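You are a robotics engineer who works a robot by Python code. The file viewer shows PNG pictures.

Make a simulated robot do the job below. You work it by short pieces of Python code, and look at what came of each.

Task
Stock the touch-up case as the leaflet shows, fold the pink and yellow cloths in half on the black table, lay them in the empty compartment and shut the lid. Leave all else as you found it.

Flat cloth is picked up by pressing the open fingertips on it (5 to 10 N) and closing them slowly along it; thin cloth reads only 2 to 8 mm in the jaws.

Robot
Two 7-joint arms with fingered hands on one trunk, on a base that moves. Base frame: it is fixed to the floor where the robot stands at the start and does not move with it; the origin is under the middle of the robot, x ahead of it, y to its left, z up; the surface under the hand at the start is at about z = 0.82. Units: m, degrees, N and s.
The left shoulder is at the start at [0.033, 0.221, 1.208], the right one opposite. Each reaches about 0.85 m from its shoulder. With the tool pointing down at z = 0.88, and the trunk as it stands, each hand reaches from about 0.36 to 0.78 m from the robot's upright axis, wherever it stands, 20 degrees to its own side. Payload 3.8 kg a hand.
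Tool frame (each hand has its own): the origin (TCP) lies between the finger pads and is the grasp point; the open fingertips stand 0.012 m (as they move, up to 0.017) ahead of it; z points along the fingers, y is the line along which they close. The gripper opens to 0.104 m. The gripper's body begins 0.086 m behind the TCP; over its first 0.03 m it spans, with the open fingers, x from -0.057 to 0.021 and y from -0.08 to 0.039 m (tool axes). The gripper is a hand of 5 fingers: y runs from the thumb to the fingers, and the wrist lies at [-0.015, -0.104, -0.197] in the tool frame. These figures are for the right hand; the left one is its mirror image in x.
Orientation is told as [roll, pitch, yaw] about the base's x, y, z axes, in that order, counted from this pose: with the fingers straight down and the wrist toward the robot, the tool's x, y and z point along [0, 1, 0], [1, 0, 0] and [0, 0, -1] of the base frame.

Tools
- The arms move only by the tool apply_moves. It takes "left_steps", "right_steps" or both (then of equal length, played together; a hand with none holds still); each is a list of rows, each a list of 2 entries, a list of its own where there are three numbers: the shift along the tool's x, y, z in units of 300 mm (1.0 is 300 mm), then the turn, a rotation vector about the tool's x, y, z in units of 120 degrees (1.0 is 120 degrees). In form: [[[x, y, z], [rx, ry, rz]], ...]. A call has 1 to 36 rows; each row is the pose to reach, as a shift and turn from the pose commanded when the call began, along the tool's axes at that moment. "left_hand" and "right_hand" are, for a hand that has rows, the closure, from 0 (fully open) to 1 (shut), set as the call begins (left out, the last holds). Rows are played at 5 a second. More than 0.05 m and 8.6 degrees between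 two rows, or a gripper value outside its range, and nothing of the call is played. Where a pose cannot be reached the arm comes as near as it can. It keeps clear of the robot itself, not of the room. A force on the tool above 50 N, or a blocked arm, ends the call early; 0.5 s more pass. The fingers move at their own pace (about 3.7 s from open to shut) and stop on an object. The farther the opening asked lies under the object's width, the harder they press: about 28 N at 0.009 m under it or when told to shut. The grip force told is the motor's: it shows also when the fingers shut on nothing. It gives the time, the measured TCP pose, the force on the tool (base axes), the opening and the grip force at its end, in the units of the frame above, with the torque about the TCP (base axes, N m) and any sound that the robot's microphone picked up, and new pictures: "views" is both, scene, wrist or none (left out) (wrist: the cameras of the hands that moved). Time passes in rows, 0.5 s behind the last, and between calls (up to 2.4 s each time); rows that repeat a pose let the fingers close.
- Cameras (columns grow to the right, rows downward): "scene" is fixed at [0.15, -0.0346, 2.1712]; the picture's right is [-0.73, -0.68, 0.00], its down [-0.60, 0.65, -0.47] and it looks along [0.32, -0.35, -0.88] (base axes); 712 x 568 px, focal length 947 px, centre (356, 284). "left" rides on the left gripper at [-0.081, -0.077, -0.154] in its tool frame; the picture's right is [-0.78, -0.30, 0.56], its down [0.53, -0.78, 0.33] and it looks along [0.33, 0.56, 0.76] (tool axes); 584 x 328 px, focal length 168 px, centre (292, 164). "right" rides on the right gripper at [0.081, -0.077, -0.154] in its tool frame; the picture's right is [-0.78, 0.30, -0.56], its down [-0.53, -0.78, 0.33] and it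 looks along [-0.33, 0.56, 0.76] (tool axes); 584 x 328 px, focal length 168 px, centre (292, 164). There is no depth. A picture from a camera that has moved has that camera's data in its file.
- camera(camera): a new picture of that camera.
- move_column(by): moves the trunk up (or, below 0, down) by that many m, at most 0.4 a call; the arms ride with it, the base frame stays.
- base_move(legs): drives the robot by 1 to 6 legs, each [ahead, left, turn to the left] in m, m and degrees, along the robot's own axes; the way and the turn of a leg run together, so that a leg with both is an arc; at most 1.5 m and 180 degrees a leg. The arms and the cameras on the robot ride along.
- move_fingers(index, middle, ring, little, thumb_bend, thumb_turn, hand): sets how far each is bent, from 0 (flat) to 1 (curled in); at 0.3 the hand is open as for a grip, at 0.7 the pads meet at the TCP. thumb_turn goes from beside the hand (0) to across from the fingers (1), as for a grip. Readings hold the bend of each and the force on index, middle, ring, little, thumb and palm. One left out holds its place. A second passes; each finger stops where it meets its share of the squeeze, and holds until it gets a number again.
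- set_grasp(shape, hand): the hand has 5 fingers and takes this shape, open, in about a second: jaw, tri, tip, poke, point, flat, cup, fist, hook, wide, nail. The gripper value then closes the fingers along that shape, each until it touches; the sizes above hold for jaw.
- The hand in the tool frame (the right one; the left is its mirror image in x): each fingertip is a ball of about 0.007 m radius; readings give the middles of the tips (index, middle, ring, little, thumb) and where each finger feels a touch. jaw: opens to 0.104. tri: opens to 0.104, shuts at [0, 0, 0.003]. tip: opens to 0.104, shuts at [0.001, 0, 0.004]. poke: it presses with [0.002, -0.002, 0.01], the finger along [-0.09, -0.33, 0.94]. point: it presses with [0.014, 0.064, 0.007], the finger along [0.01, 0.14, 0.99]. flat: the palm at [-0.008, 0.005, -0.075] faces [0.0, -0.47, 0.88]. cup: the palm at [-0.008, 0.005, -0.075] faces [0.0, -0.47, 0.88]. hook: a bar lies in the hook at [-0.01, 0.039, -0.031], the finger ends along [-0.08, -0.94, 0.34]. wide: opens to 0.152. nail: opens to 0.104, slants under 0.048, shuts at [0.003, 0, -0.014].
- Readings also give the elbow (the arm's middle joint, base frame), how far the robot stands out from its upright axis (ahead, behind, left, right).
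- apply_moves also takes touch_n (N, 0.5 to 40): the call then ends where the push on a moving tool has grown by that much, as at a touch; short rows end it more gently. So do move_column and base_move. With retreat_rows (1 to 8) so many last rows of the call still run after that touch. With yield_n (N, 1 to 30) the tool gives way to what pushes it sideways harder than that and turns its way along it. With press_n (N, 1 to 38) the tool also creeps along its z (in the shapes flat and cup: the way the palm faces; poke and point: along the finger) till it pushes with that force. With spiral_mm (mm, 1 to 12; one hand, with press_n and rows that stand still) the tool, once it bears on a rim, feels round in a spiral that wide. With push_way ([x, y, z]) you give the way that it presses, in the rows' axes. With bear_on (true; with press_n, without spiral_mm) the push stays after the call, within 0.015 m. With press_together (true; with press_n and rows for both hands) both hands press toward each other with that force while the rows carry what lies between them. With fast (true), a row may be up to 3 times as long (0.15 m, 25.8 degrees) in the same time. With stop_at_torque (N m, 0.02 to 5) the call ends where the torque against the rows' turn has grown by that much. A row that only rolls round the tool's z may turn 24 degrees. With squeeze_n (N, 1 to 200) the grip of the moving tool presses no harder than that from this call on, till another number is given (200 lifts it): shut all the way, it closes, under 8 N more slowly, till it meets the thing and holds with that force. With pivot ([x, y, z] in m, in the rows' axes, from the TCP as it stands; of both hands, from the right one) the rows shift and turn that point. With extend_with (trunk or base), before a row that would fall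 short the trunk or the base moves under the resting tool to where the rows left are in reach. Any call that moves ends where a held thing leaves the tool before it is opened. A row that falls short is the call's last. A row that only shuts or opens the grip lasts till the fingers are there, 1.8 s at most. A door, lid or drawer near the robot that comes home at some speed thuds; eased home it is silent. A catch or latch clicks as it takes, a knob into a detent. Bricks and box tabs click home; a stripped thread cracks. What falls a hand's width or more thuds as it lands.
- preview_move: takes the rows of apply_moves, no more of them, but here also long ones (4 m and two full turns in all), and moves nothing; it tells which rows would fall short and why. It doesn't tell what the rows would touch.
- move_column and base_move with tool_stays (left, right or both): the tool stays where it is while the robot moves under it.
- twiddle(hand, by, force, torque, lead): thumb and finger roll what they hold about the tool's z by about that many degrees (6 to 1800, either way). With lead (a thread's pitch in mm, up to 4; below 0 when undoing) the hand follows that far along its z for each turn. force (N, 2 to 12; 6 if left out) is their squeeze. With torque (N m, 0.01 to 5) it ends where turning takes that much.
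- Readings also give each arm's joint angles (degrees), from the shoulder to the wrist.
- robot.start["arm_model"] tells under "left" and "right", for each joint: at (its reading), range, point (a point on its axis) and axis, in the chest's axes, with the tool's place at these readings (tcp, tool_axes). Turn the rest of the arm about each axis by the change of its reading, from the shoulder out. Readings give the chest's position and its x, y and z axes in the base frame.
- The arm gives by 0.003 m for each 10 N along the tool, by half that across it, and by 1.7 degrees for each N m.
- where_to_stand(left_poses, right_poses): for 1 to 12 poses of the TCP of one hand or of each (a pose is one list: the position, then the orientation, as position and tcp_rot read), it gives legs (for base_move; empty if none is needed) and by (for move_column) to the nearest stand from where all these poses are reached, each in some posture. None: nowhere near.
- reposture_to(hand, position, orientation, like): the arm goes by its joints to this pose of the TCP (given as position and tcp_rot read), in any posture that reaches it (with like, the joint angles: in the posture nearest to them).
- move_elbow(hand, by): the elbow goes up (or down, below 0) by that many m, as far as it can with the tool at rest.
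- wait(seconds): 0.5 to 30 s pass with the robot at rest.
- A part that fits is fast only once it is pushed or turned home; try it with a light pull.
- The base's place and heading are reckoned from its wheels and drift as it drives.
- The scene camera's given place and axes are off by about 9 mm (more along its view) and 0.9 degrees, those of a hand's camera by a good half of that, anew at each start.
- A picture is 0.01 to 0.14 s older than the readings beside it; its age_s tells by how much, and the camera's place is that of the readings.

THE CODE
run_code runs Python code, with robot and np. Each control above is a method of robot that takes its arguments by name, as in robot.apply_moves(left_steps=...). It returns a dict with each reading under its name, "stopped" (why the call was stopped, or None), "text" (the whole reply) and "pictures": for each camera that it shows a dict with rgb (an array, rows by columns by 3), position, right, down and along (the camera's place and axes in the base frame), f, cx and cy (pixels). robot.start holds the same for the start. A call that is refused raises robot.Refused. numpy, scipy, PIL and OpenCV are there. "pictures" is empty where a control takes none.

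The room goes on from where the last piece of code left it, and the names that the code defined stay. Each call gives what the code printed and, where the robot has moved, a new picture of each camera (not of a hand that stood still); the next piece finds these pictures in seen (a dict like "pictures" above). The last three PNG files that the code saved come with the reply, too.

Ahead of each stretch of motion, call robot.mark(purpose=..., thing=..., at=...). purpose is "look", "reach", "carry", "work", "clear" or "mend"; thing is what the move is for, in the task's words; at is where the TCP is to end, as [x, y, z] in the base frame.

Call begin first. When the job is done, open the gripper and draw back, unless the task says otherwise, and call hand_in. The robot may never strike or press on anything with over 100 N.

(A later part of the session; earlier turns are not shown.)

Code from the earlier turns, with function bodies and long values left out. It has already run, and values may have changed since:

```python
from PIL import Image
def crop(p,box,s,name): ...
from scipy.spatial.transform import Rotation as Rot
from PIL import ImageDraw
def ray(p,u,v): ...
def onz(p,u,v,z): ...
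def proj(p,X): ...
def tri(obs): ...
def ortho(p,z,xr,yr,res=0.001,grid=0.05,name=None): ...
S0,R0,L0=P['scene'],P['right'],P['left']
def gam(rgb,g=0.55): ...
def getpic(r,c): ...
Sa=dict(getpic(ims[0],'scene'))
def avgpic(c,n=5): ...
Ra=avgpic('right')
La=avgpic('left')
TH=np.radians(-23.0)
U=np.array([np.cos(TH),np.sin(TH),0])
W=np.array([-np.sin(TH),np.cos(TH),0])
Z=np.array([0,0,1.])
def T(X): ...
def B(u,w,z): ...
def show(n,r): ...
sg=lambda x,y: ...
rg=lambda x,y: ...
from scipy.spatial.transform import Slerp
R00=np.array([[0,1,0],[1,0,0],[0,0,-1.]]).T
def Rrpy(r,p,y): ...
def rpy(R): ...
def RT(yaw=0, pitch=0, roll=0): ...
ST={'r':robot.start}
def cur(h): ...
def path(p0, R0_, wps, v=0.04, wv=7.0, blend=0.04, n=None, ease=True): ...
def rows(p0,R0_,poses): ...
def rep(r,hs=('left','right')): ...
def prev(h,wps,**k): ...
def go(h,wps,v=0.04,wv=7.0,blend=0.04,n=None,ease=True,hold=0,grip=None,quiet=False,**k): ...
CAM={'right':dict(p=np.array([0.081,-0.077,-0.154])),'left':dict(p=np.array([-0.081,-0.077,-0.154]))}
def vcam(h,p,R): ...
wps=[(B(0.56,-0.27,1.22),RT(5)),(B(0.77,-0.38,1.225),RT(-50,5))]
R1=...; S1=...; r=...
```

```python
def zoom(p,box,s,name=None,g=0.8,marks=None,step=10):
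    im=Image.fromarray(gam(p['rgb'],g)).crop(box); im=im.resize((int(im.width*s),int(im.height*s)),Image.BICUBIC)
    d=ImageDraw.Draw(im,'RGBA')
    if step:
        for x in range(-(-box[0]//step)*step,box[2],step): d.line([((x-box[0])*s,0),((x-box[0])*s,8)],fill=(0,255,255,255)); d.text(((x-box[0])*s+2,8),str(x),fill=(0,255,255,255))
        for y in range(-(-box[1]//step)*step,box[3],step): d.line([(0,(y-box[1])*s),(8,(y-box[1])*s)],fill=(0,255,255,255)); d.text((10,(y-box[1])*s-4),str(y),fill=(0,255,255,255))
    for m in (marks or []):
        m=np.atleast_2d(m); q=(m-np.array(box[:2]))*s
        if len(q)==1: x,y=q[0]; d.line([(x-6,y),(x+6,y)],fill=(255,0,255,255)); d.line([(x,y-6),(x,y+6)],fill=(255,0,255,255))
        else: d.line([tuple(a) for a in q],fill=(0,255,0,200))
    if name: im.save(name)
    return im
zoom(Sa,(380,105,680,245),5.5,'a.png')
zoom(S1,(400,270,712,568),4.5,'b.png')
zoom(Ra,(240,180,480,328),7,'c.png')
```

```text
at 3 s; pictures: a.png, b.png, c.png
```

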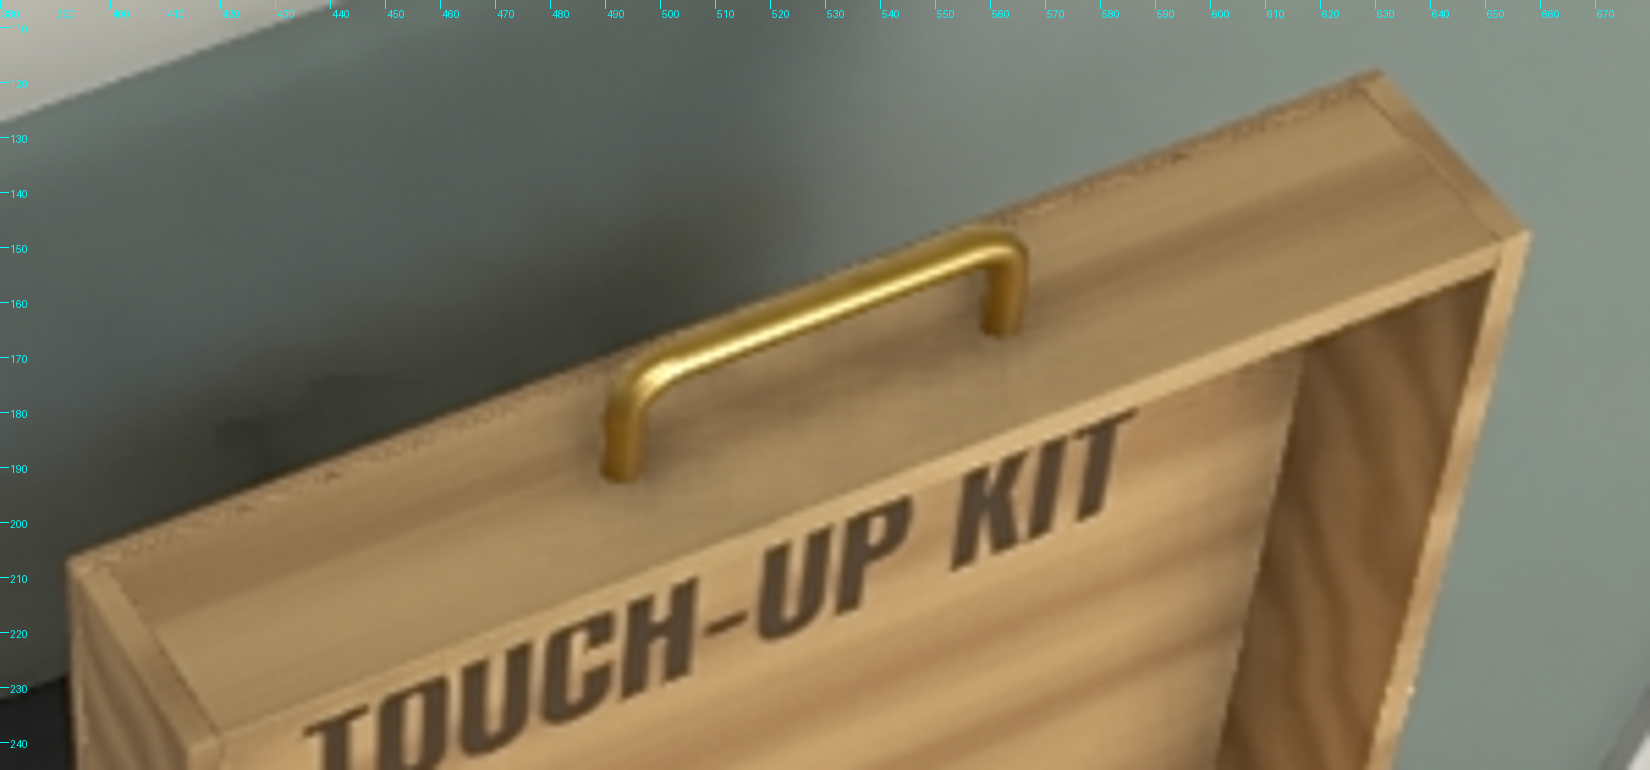

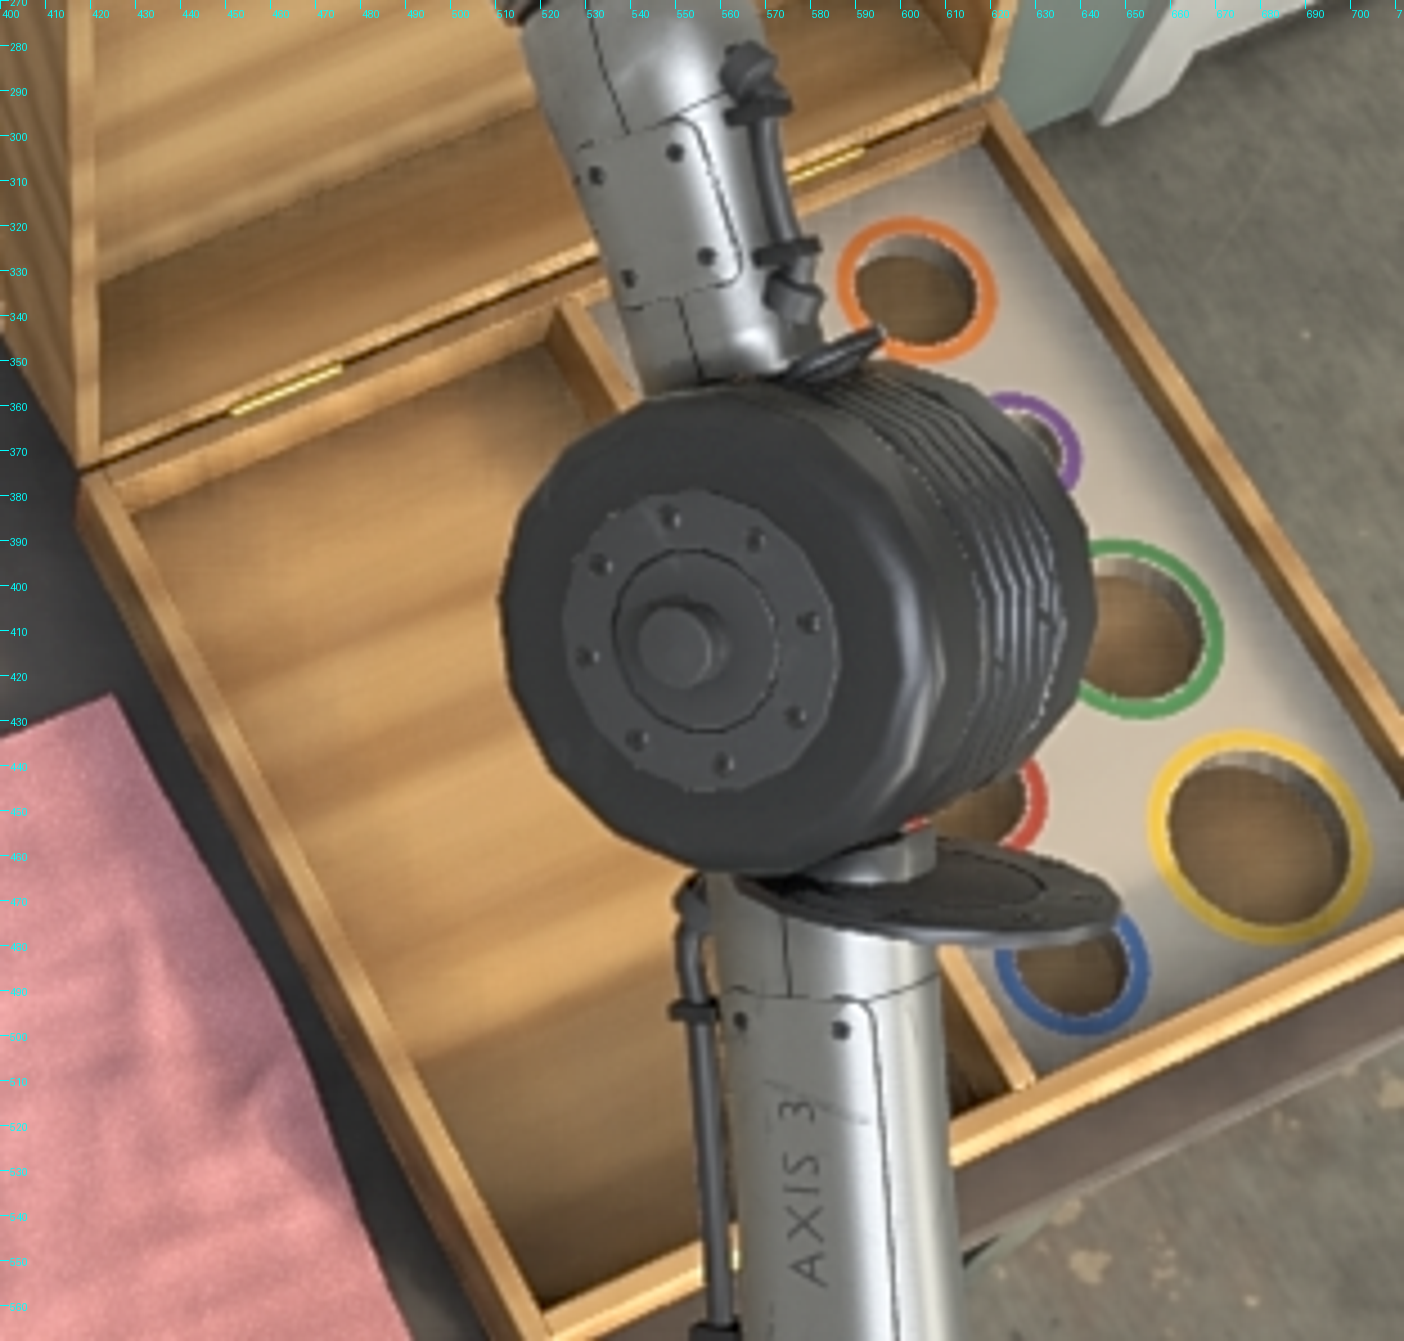

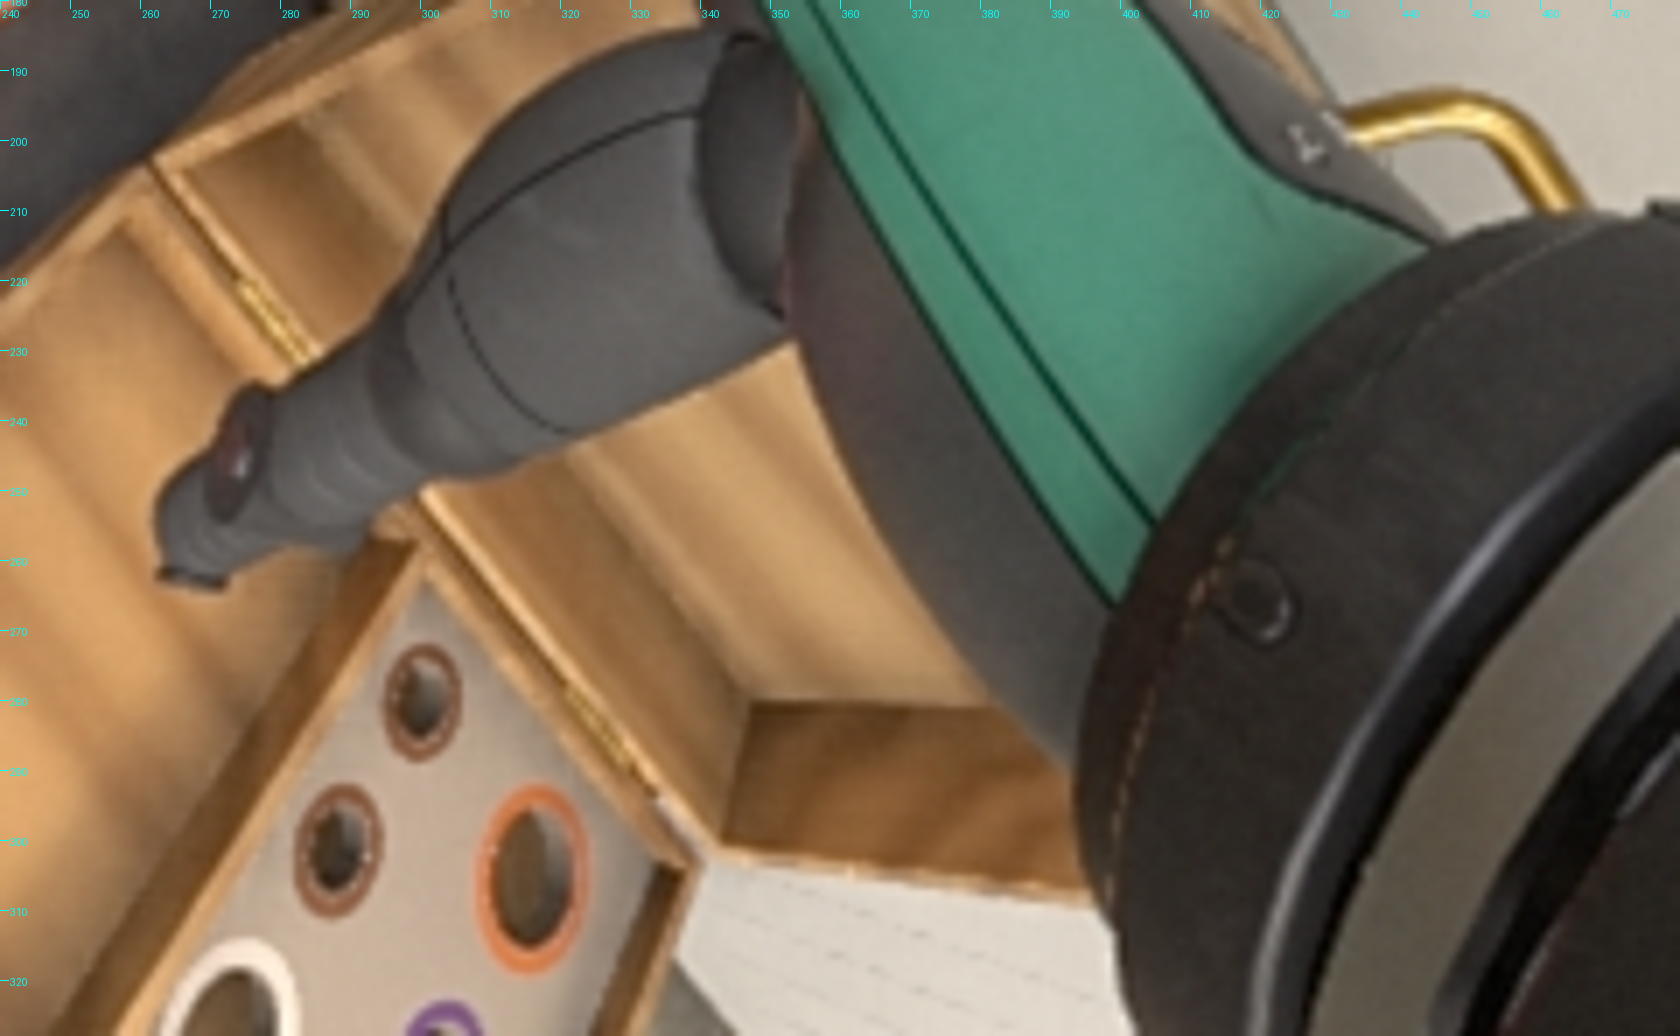

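```python
from scipy.ndimage import map_coordinates, gaussian_filter1d
from scipy.optimize import least_squares
def samp(p,uv):
    im=p['rgb'].astype(float)
    return np.stack([map_coordinates(im[...,k],[uv[...,1]-0.5,uv[...,0]-0.5],order=1,mode='nearest') for k in range(3)],-1)
def circ(c,r,n=60):
    a=np.linspace(0,2*np.pi,n); return np.asarray(c)+r*(np.cos(a)[:,None]*U+np.sin(a)[:,None]*W)
def fitcircle(p,c,r,search=0.003,arc=(0,360),fixr=False,it=3):
    c=np.array(c,float); a=np.radians(np.linspace(arc[0],arc[1],72,endpoint=False)); D=np.cos(a)[:,None]*U+np.sin(a)[:,None]*W
    for i in range(it):
        t=np.linspace(-search,search,41); X=c+(r+t)[None,:,None]*D[:,None,:]
        I=gaussian_filter1d(samp(p,proj(p,X)),1.5,axis=1,order=1,mode='nearest'); G=np.linalg.norm(I,axis=-1)**2
        k=G.argmax(1); Gm=np.where(G>0.5*G.max(1,keepdims=True),G,0)*(np.abs(np.arange(41)[None]-k[:,None])<12)
        te=(Gm*t).sum(1)/Gm.sum(1); E=c+(r+te)[:,None]*D
        f=lambda x:np.linalg.norm(E[:,:2]-x[:2],axis=1)-(r if fixr else x[2])
        s=least_squares(f,[c[0],c[1],r],loss='cauchy',f_scale=0.0004); c[:2]=s.x[:2]; r=r if fixr else s.x[2]
    return c,r,np.median(np.abs(s.fun))
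OBS=[]
def addc(name,pn,p,px,z,r,**k):
    c,r2,e=fitcircle(p,onz(p,*px,z),r,**k); uv=proj(p,c); OBS.append((name,pn,uv)); print(name,pn,T(c),round(r2,4),round(e,5),uv.round(1)); return proj(p,circ(c,r2))
zf=0.828
mS=[addc('h_white','S',Sa,(594.5,410),zf,0.025),addc('h_red','S',Sa,(616,446),zf,0.025),addc('h_blue','S',Sa,(638,484),zf,0.025),addc('h_yellow','S',S1,(680,456),zf,0.036),
 addc('h_orange','S',S1,(603.5,334),zf,0.027),addc('h_b2','S',Sa,(574.7,377.5),zf,0.018,arc=(80,290)),addc('h_green','S',S1,(651,409.5),zf,0.031,arc=(-170,30))]
mR=[addc('h_b1','R0',Ra,(300.3,280),zf,0.018),addc('h_b2','R0',Ra,(288.3,301.3),zf,0.018),addc('h_orange','R0',Ra,(316,305.3),zf,0.027)]
mR1=[addc('h_green','R1',R1,(311,299.7),zf,0.031,search=0.005),addc('h_white','R1',R1,(290.8,309),zf,0.025,search=0.005),addc('h_purple','R1',R1,(301.8,279.5),zf,0.021,search=0.005,arc=(120,360))]
mS+=[addc('red','S',Sa,(158.6,461.8),0.845,0.0165),addc('white','S',Sa,(260.5,438.2),0.845,0.0165),addc('orange','S',Sa,(357.6,382),0.876,0.011,search=0.002),addc('yellow','S',S1,(378.8,288.6),0.845,0.028)]
mR+=[addc('red','R0',Ra,(166,67),0.845,0.0165),addc('white','R0',Ra,(196.3,120.3),0.845,0.0165),addc('orange','R0',Ra,(246.3,166),0.876,0.011,search=0.002)]
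mL=[addc('red','L0',La,(371,159.3),0.845,0.0165),addc('white','L0',La,(445.7,155.7),0.845,0.0165),addc('orange','L0',La,(576,121.3),0.876,0.011,search=0.002)]
mR1+=[addc('yellow','R1',R1,(174,256.3),0.845,0.029)]
zoom(Sa,(130,260,712,520),3,'a.png',marks=mS,step=20);zoom(Ra,(140,40,360,328),5,'b.png',marks=mR);zoom(R1,(130,160,350,328),7,'c.png',marks=mR1,g=0.6)
```

```text
h_white S [ 0.4629 -0.5055  0.828 ] 0.0251 0.00017 [594.4 409.9]
h_red S [ 0.4015 -0.5053  0.828 ] 0.0247 0.00014 [615.9 445.9]
h_blue S [ 0.34  -0.505  0.828] 0.0247 0.00015 [638.1 483.4]
h_yellow S [ 0.3499 -0.5827  0.828 ] 0.0359 8e-05 [679.8 456. ]
h_orange S [ 0.5649 -0.5834  0.828 ] 0.0278 0.00021 [603.6 334.4]
h_b2 S [ 0.5212 -0.5057  0.828 ] 0.0185 0.0002 [574.8 377. ]
h_green S [ 0.4288 -0.5826  0.828 ] 0.0321 0.0002 [650.5 409.6]
h_b1 R0 [ 0.575  -0.5069  0.828 ] 0.0184 0.00021 [300.5 280.3]
h_b2 R0 [ 0.5221 -0.5074  0.828 ] 0.0184 0.00019 [288.4 301.4]
h_orange R0 [ 0.5667 -0.5845  0.828 ] 0.0278 0.00024 [316.3 305.3]
h_green R1 [ 0.4198 -0.5903  0.828 ] 0.0318 0.00034 [311.3 299.6]
h_white R1 [ 0.4535 -0.512   0.828 ] 0.0252 0.00032 [290.9 308.7]
h_purple R1 [ 0.4872 -0.5908  0.828 ] 0.0199 0.00064 [302.4 279.8]
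red S [0.6459 0.118  0.845 ] 0.0189 0.00029 [157.8 463.8]
white S [ 0.6213 -0.031   0.845 ] 0.0178 0.00038 [260.4 438.1]
orange S [ 0.6312 -0.1914  0.876 ] 0.0111 0.00029 [357.7 382.4]
yellow S [ 0.7743 -0.2922  0.845 ] 0.0288 0.00029 [378.6 288.8]
red R0 [0.6393 0.1218 0.845 ] 0.0178 0.00038 [166.2  65.9]
white R0 [ 0.615 -0.029  0.845] 0.0182 0.00046 [196.9 120.2]
orange R0 [ 0.6277 -0.1896  0.876 ] 0.0118 0.00048 [246.4 166.4]
red L0 [0.641  0.1232 0.845 ] 0.0194 0.00052 [371.2 160.3]
white L0 [ 0.6195 -0.0281  0.845 ] 0.0178 0.00026 [445.3 156. ]
orange L0 [ 0.6314 -0.1924  0.876 ] 0.0121 0.00024 [579.  121.2]
yellow R1 [ 0.7575 -0.2947  0.845 ] 0.029 0.00022 [174.7 256.2]
at 3 s; pictures: a.png, b.png, c.png
```

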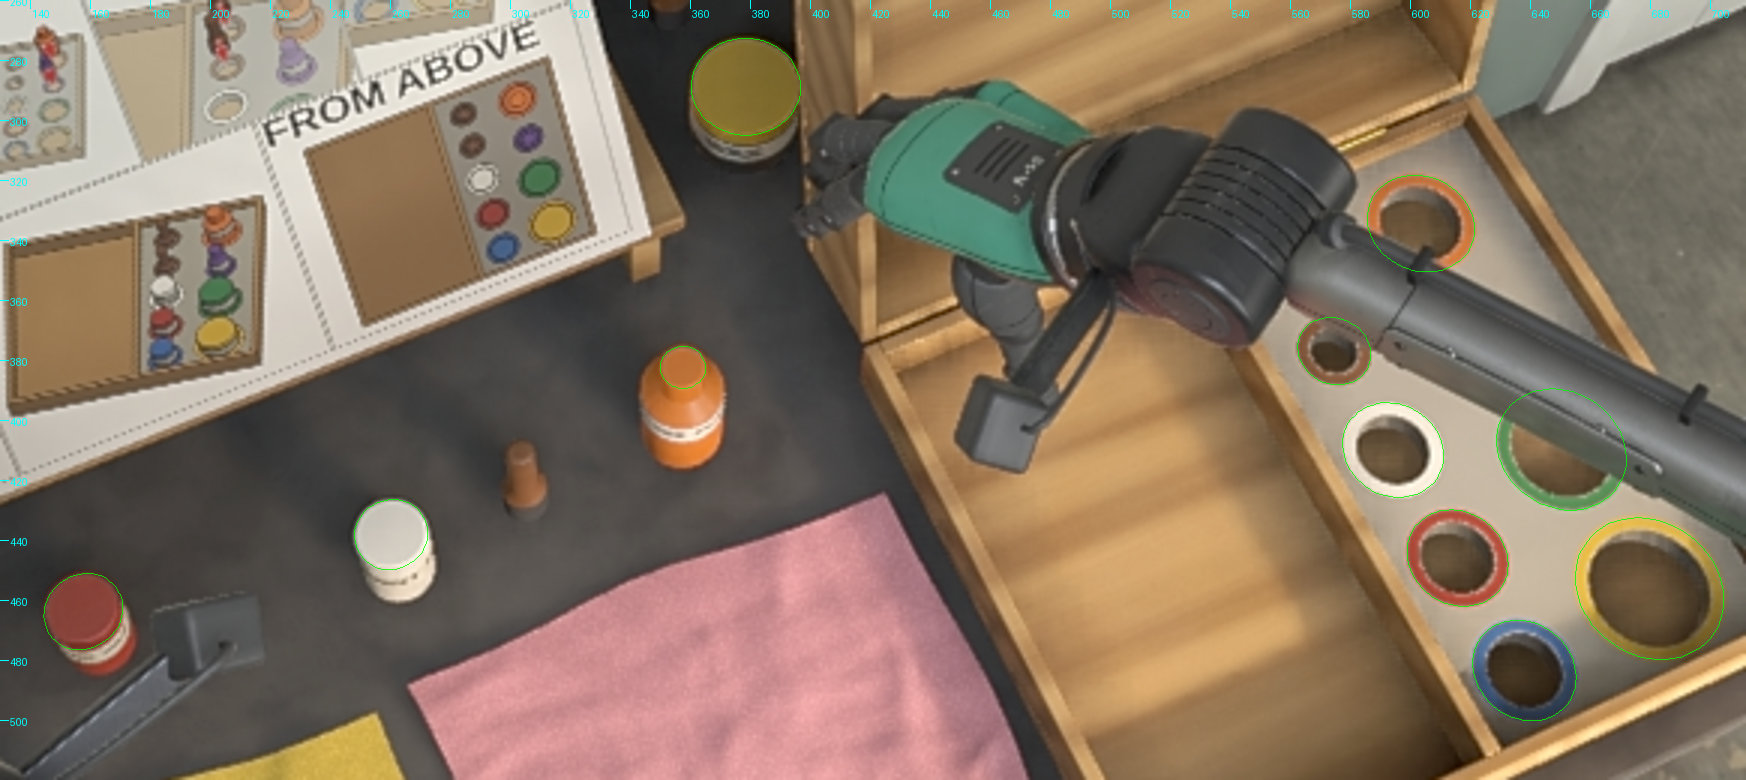

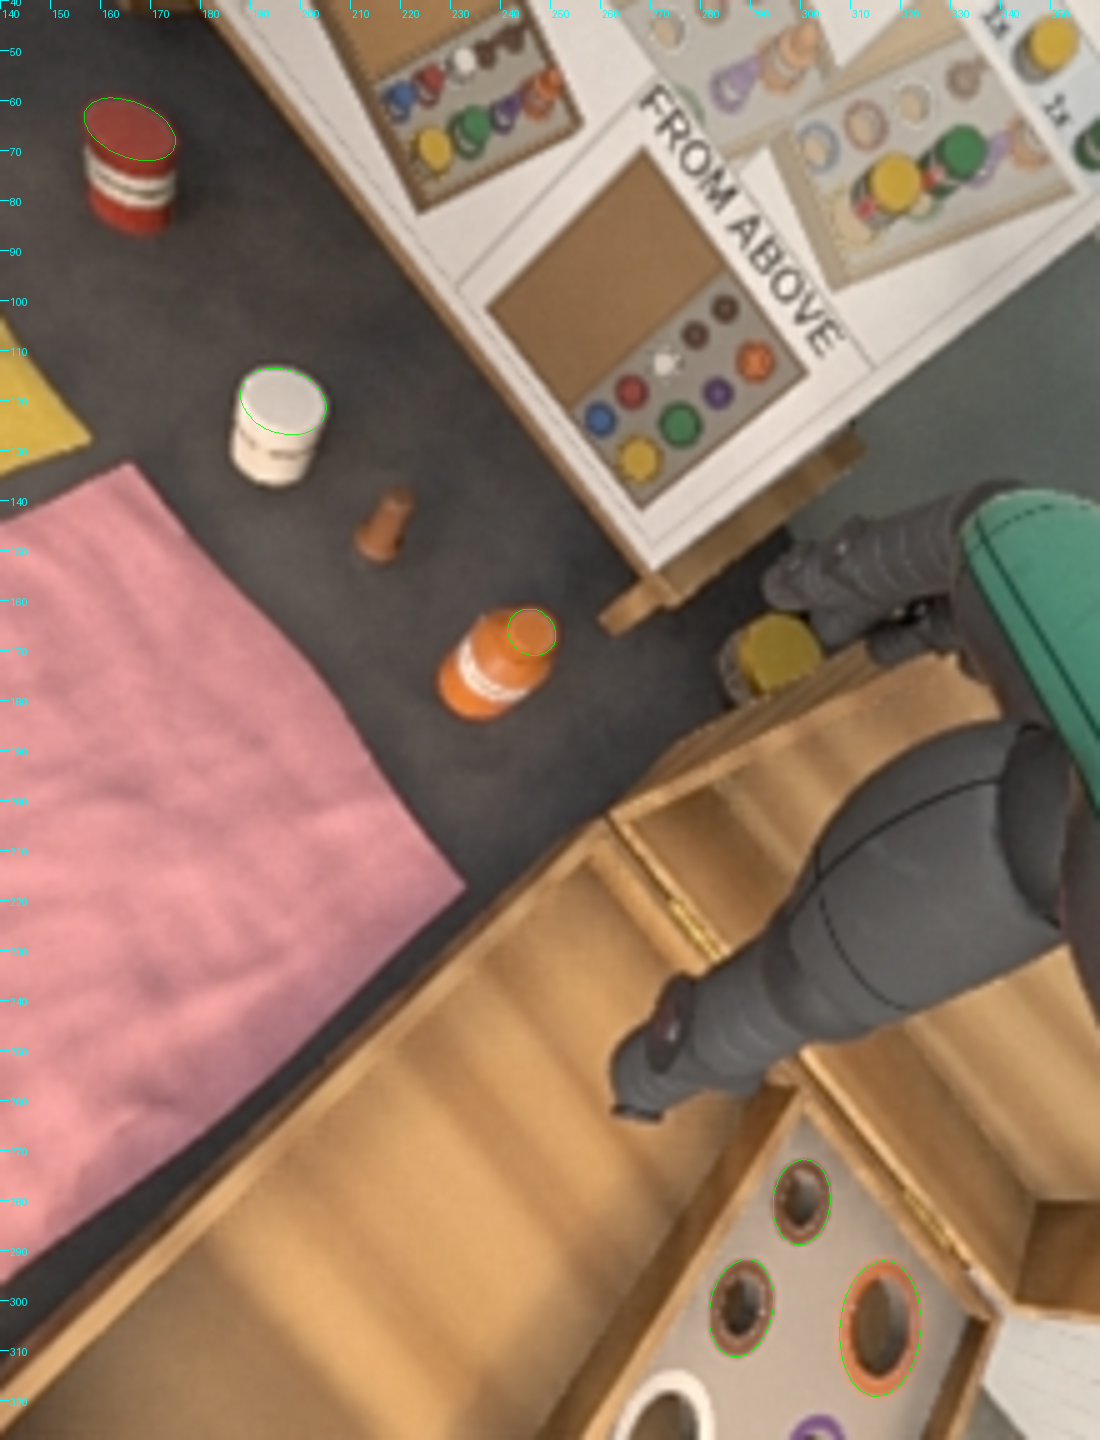

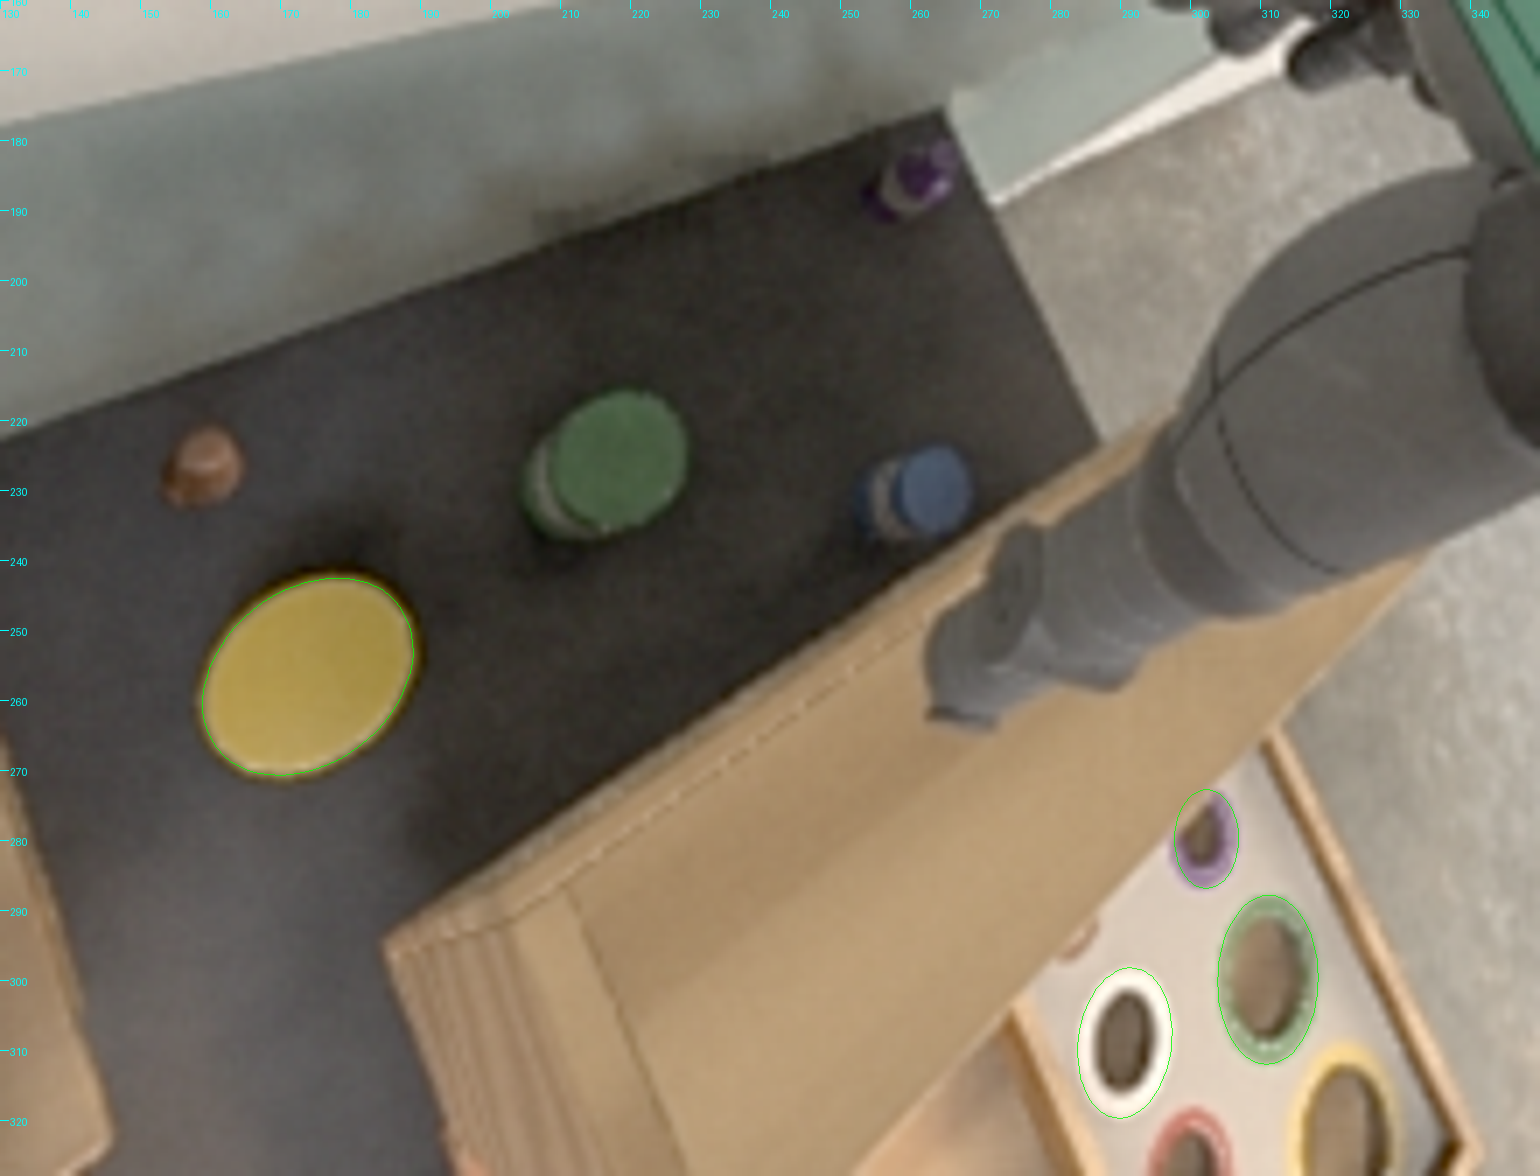

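```python
PIC={'S':(Sa,'scene'),'R0':(Ra,'right'),'R1':(R1,'right'),'L0':(La,'left')}
OBS=[o for o in OBS if not(o[0]=='red')]
OBS+=[('red','S',np.array([158.6,462.0])),('red','R0',np.array([166,66.8])),('red','L0',np.array([371,159.3])),
('pk1','S',np.array([266.3,487.7])),('pk1','R0',np.array([166.2,132.4])),('pk1','L0',np.array([440.7,188.])),
('ye1','S',np.array([255.8,497.7])),('ye1','R0',np.array([158.3,127.7])),('ye1','L0',np.array([431.,191.3])),
('pk2','S',np.array([425.2,424.])),('pk2','R0',np.array([233.2,217.])),
('ye2','R0',np.array([82,32.3])),('ye2','L0',np.array([329.3,198.])),
('lf_br','S',np.array([347.4,338.3])),('lf_br','R0',np.array([270.3,154.])),
('lf_tr','S',np.array([298.6,151.8])),('lf_tr','R0',np.array([389.3,60.7])),('lf_tr','R1',np.array([15.5,227.3])),
('lf_bl','S',np.array([61.2,452.5])),('lf_bl','L0',np.array([322.7,146.])),
('sh_br','S',np.array([358.3,332.1])),('sh_br','R0',np.array([275,160.3])),('sh_br','R1',np.array([146.3,323.])),
('tbl','S',np.array([392.4,206.8])),('tbl','R0',np.array([384.6,128.6])),('tbl','R1',np.array([184.9,294.9])),
('tfl','S',np.array([414.2,240.5])),('tbr','S',np.array([630.9,117.4])),('tfr','S',np.array([658.5,147.2])),
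('hl','S',np.array([417.8,374.4])),('hl','R0',np.array([261.4,202.4])),('hr','S',np.array([621.8,291.1])),
('fl','S',np.array([493.1,190.5])),('fr','S',np.array([562,164.1])),('barm','S',np.array([529,160.7])),('cfl','S',np.array([520.7,563.8])),
('hb1','S',np.array([451.1,361.6])),('hb1','R0',np.array([274,219.7])),('hb2','S',np.array([591.8,303.6])),('hb2','R0',np.array([330.3,288.9]))]
def adj(p,d):
    M=np.stack([p['right'],p['down'],p['along']],1); M2=M@Rot.from_rotvec(d[3:]).as_matrix()
    q=dict(p); q['position']=np.array(p['position'])+M@d[:3]; q['right'],q['down'],q['along']=M2.T; return q
def casepts(c):
    uh,zh,wm,hw,L,D,phi,dl,hs,hh,hd=c
    Uc=U*np.cos(dl)+W*np.sin(dl);Wc=W*np.cos(dl)-U*np.sin(dl);H=B(uh,wm,zh)
    e1=-Uc*np.cos(phi)+Z*np.sin(phi);e2=Uc*np.sin(phi)+Z*np.cos(phi)
    return dict(hl=H+hw*Wc,hr=H-hw*Wc,tfl=H+hw*Wc+L*e1,tfr=H-hw*Wc+L*e1,tbl=H+hw*Wc+L*e1+D*e2,tbr=H-hw*Wc+L*e1+D*e2,
      fl=H+hs*Wc+L*e1+hd*e2,fr=H-hs*Wc+L*e1+hd*e2,barm=H+(L+hh)*e1+hd*e2,cfl=H+(hw-0.008)*Wc-(L-0.008)*Uc)
c0=np.array([0.618,0.835,-0.465,0.178,0.315,0.06,np.radians(102),0,0.05,0.03,0.03])
FLAT=[['h_white','h_red','h_blue','h_yellow','h_orange','h_b1','h_b2','h_green','h_purple'],['pk1','pk2','ye1','ye2']]
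KNOWN={}
def BA(verbose=True):
    cn=set(casepts(c0)); names=sorted({o[0] for o in OBS}-cn-set(KNOWN)); pn=[k for k in PIC if k!='S']
    X0=[]
    for n in names:
        ob=[(PIC[o[1]][0],*o[2]) for o in OBS if o[0]==n]
        X0.append(tri(ob)[0] if len(ob)>1 else onz(*ob[0],0.828))
    x0=np.concatenate([np.zeros(18+6*len(pn)),c0,np.ravel(X0)])
    def unpack(x):
        cal=dict(scene=x[:6],right=x[6:12],left=x[12:18]); pd={k:x[18+6*i:24+6*i] for i,k in enumerate(pn)}; pd['S']=np.zeros(6)
        k=18+6*len(pn); c=x[k:k+11]; pts=dict(zip(names,x[k+11:].reshape(-1,3))); pts.update(casepts(c)); pts.update(KNOWN)
        return cal,pd,c,pts
    def res(x,show=False):
        cal,pd,c,pts=unpack(x); cams={k:adj(PIC[k][0],cal[PIC[k][1]]+pd[k]) for k in PIC}; r=[]
        for n,k,uv in OBS:
            e=proj(cams[k],pts[n])-uv; r.append(e/(0.25 if n.startswith('h_') else 1.5 if n in KNOWN else 0.6))
            if show and np.abs(e).max()>0.9: print('  res',n,k,e.round(1))
        r.append(cal['scene']/np.array([.005,.005,.009,.009,.009,.009]))
        for h in('right','left'): r.append(cal[h]/np.array([.003,.003,.005,.006,.006,.006]))
        for k in pn: r.append(pd[k]/np.array([.002]*3+[.003]*3))
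        for g in FLAT:
            z=np.array([pts[n][2] for n in g]); r.append((z-z.mean())/0.0005)
        r.append([(pts[n][2]-c[1])/0.002 for n in('hb1','hb2')])
        return np.concatenate(r)
    s=least_squares(res,x0,x_scale=0.01,loss='soft_l1'); res(s.x,verbose); return unpack(s.x)
CAL,PD,CASE,PTS=BA()
for k in CAL: print(k,(CAL[k][:3]*1000).round(1),np.degrees(CAL[k][3:]).round(2))
for k in PD: print(k,(PD[k][:3]*1000).round(1),np.degrees(PD[k][3:]).round(2))
print(CASE.round(4),np.degrees(CASE[6:8]))
for k in PTS: print(k,T(PTS[k]))
```

```text
  res lf_tr S [ 0.2 -2. ]
  res lf_tr R0 [-0.2  1.9]
  res tbl R1 [ 7.6 -0.5]
  res hl S [0.1 1. ]
scene [-3.2  5.9  6. ] [-0.23 -0.04 -0.75]
right [ 5.8 -7.8  0.9] [-0.73 -1.79  0.23]
left [ 1.   3.2 -0.4] [-0.35  0.01  0.21]
R0 [ 0.  -0.2  1.3] [-0.04 -0.01  0.03]
R1 [ 1.4 -1.3 -1.1] [-0.04 -0.09  0.02]
L0 [ 0.4  1.1 -0.1] [-0.07  0.    0.05]
S [0. 0. 0.] [0. 0. 0.]
[ 0.61    0.8415 -0.456   0.178   0.3144  0.0632  1.753   0.0074  0.0508
  0.0301  0.0304] [100.43810378   0.42435856]
h_b1 [ 0.5697 -0.4992  0.8253]
h_b2 [ 0.517  -0.5001  0.8254]
h_blue [ 0.3368 -0.5017  0.8253]
h_green [ 0.4264 -0.5779  0.8251]
h_orange [ 0.5615 -0.5767  0.8252]
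h_purple [ 0.4941 -0.578   0.8253]
h_red [ 0.3981 -0.5011  0.8253]
h_white [ 0.4591 -0.5005  0.8254]
h_yellow [ 0.3477 -0.5791  0.8253]
hb1 [ 0.6089 -0.3335  0.8415]
hb2 [ 0.6105 -0.5794  0.8413]
lf_bl [0.6728 0.2327 0.9171]
lf_br [ 0.6794 -0.1933  0.9067]
lf_tr [ 0.842  -0.1956  1.1629]
orange [ 0.6171 -0.1831  0.8886]
pk1 [ 0.5475 -0.0083  0.8118]
pk2 [ 0.5438 -0.2615  0.8118]
red [0.6302 0.1201 0.8547]
sh_br [ 0.6836 -0.2133  0.9019]
white [ 0.6069 -0.0256  0.8536]
ye1 [0.5407 0.0104 0.8117]
ye2 [0.5438 0.2647 0.8118]
yellow [ 0.7632 -0.2827  0.8473]
hl [ 0.6087 -0.278   0.8415]
hr [ 0.6113 -0.634   0.8415]
tfl [ 0.6656 -0.2776  1.1507]
tfr [ 0.6683 -0.6336  1.1507]
tbl [ 0.7277 -0.2771  1.1393]
tbr [ 0.7304 -0.6331  1.1393]
fl [ 0.6965 -0.4046  1.1452]
fr [ 0.6972 -0.5062  1.1452]
barm [ 0.7023 -0.4553  1.1749]
cfl [ 0.3024 -0.2883  0.8415]
at 3 s; pictures: none, as the robot has not moved
```

```python
def cam(k): return adj(PIC[k][0],CAL[PIC[k][1]]+PD[k])
def lidlines(p,c):
    q=casepts(c); bl=q['hl']+q['tbl']-q['tfl']; br=q['hr']+q['tbr']-q['tfr']; h=q['barm']-(q['fl']+q['fr'])/2
    L=[[q['hl'],q['tfl'],q['tfr'],q['hr'],q['hl']],[q['tfl'],q['tbl'],q['tbr'],q['tfr']],[q['hl'],bl,q['tbl']],[q['fl'],q['fl']+h,q['fr']+h,q['fr']]]
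    return [proj(p,np.array(l)) for l in L]
zoom(R1,(120,190,380,328),6,'a.png',marks=lidlines(cam('R1'),CASE),g=0.7)
zoom(Ra,(240,100,480,328),5,'b.png',marks=lidlines(cam('R0'),CASE))
zoom(S1,(330,30,680,400),3.5,'c.png',marks=lidlines(cam('S'),CASE)+[proj(cam('S'),cur('right')[0]+cur('right')[1]@np.array(ST['r']['right_fingertips'][4])),proj(cam('S'),cam('R1')['position'])])
```

```text
at 3 s; pictures: a.png, b.png, c.png
```

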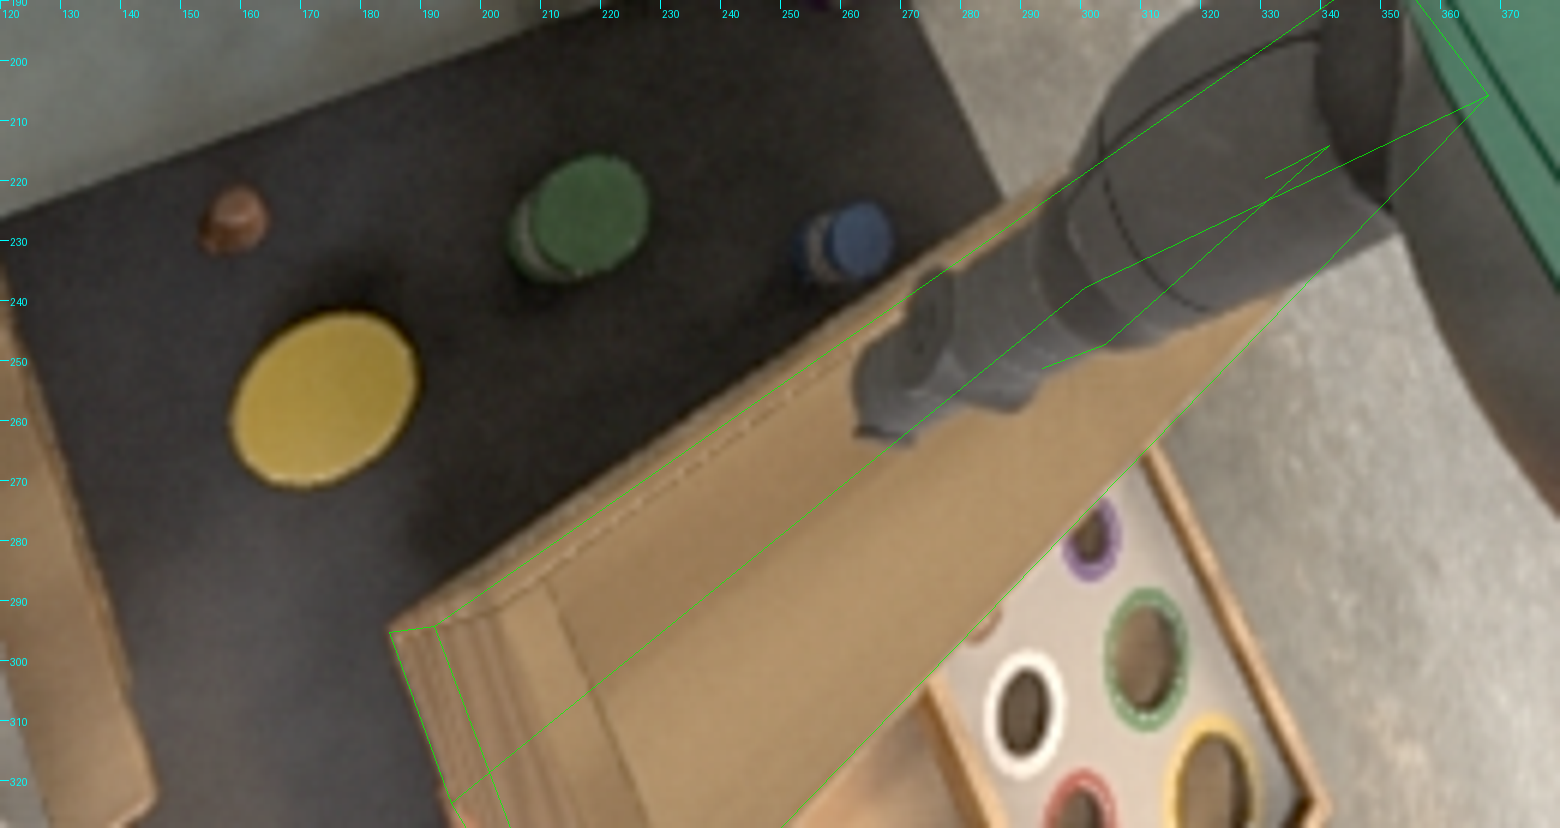

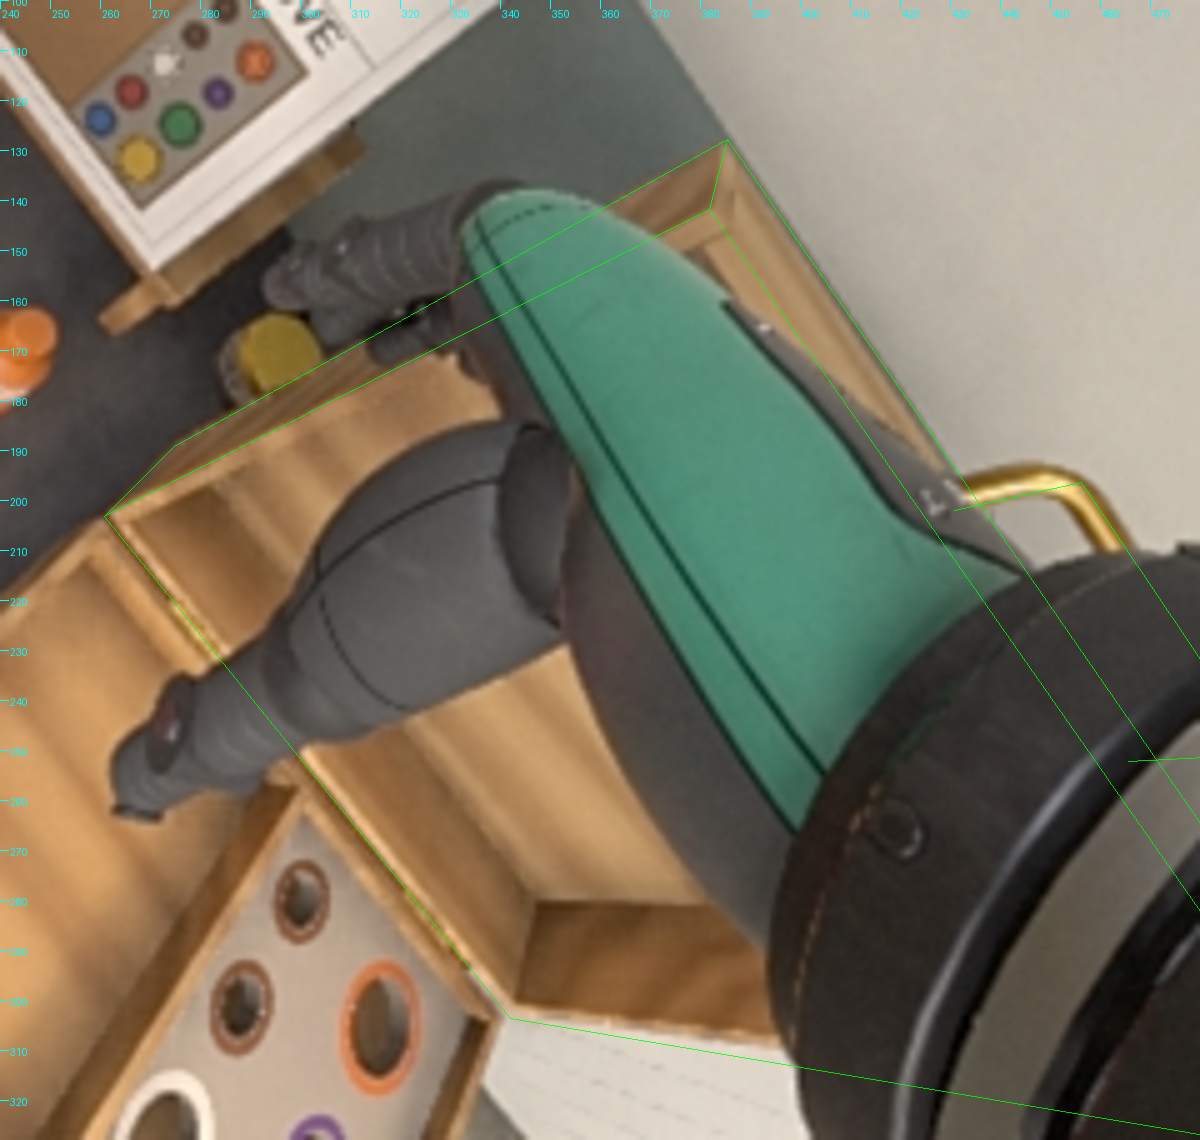

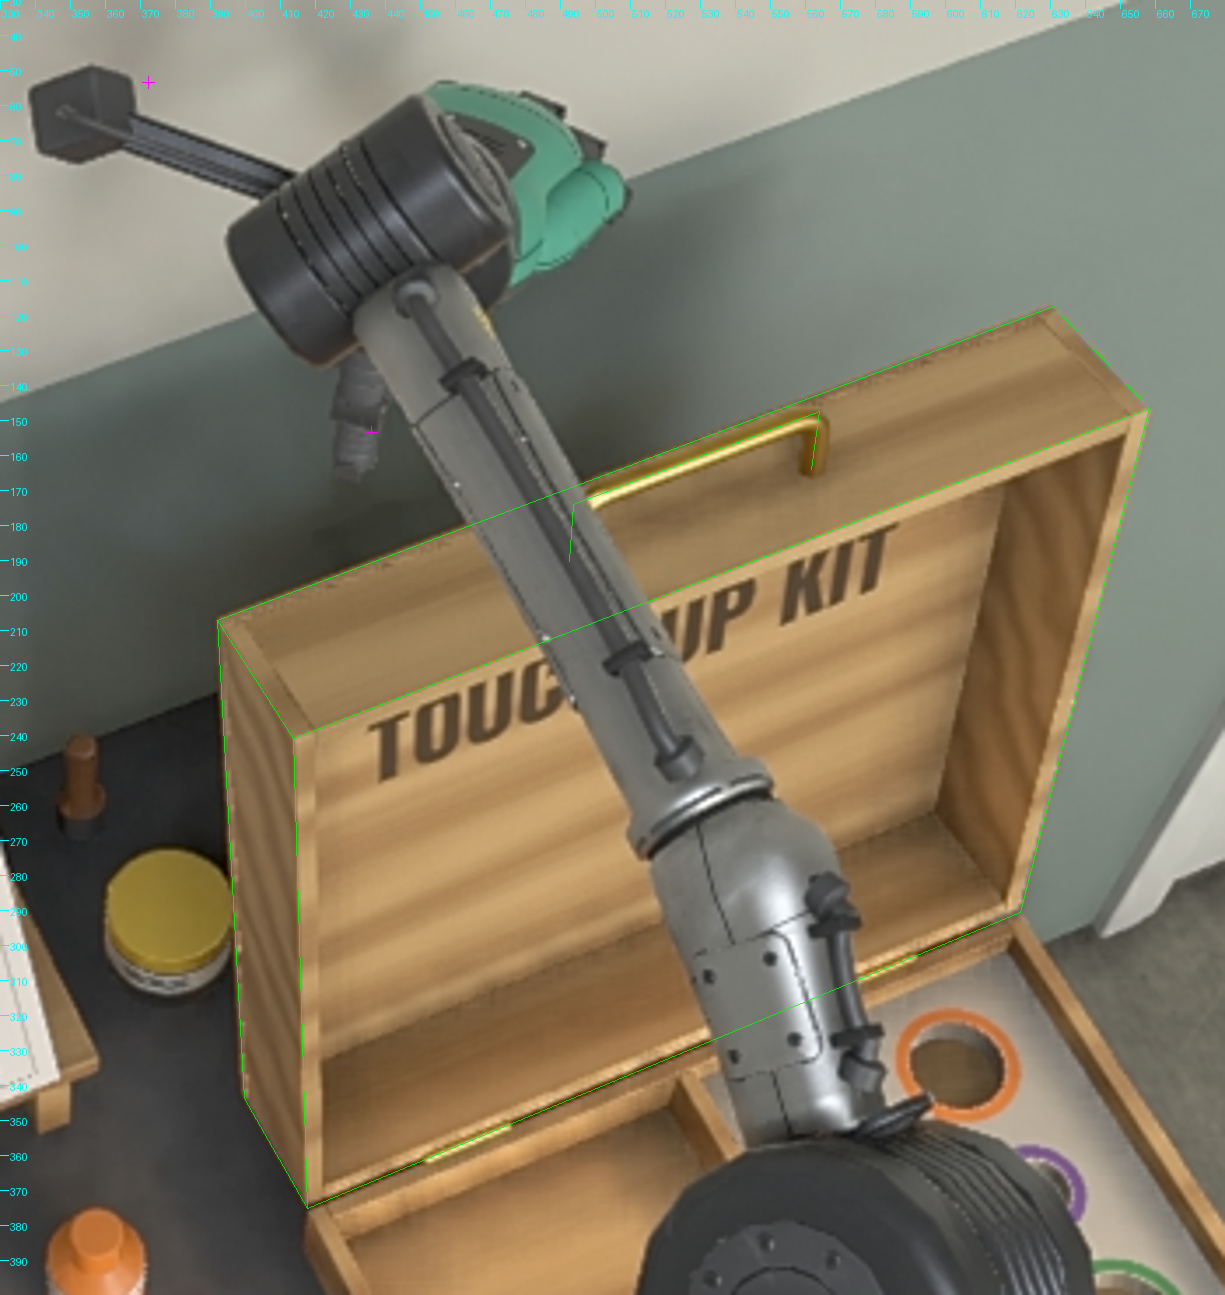

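```python
def tips(r,h): return np.array(r[h+'_position'])+np.array(r[h+'_fingertips'])@Rrpy(*r[h+'_tcp_rot']).T
t0=tips(robot.start,'right');t1=tips(ST['r'],'right');tl=tips(robot.start,'left')
print('R nominal',proj(Ra,t0).round(1),'\ncal',proj(adj(Ra,CAL['right']),t0).round(1))
print('L nominal',proj(La,tl).round(1),'\ncal',proj(adj(La,CAL['left']),tl).round(1))
print('S0',proj(Sa,t0).round(1),proj(cam('S'),t0).round(1)); print('S1',proj(Sa,t1).round(1),proj(cam('S'),t1).round(1))
zoom(R1,(240,130,370,280),8,'a.png',marks=list(proj(R1,t1)),g=0.55)
zoom(La,(220,130,340,280),8,'b.png',marks=list(proj(La,tl)),g=0.5)
zoom(Sa,(380,270,520,420),8,'c.png',marks=list(proj(cam('S'),t0)),g=0.55)
```

```text
R nominal [[300.  153.2]
 [308.8 160.1]
 [320.4 165.6]
 [338.4 168.1]
 [271.6 249.9]] 
cal [[300.8 157. ]
 [309.9 163.8]
 [321.7 169.1]
 [339.8 171.9]
 [271.1 255.8]]
L nominal [[285.3 154.6]
 [275.4 161. ]
 [264.4 166.6]
 [246.5 169.4]
 [313.1 251.7]] 
cal [[284.5 151.2]
 [274.7 157.7]
 [263.7 163.3]
 [245.8 166.1]
 [312.2 246.7]]
S0 [[399.  334.9]
 [407.1 326.1]
 [416.  315.3]
 [425.7 301.6]
 [474.3 389.9]] [[401.8 327.3]
 [410.  318.6]
 [419.1 307.8]
 [429.1 294.2]
 [476.8 383.4]]
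S1 [[464.1  88.3]
 [476.6  93.2]
 [489.8  95.5]
 [501.6  91.9]
 [430.7 161.9]] [[470.5  80.1]
 [483.1  85.2]
 [496.3  87.7]
 [508.3  84.1]
 [436.  153.7]]
at 3 s; pictures: a.png, b.png, c.png
```

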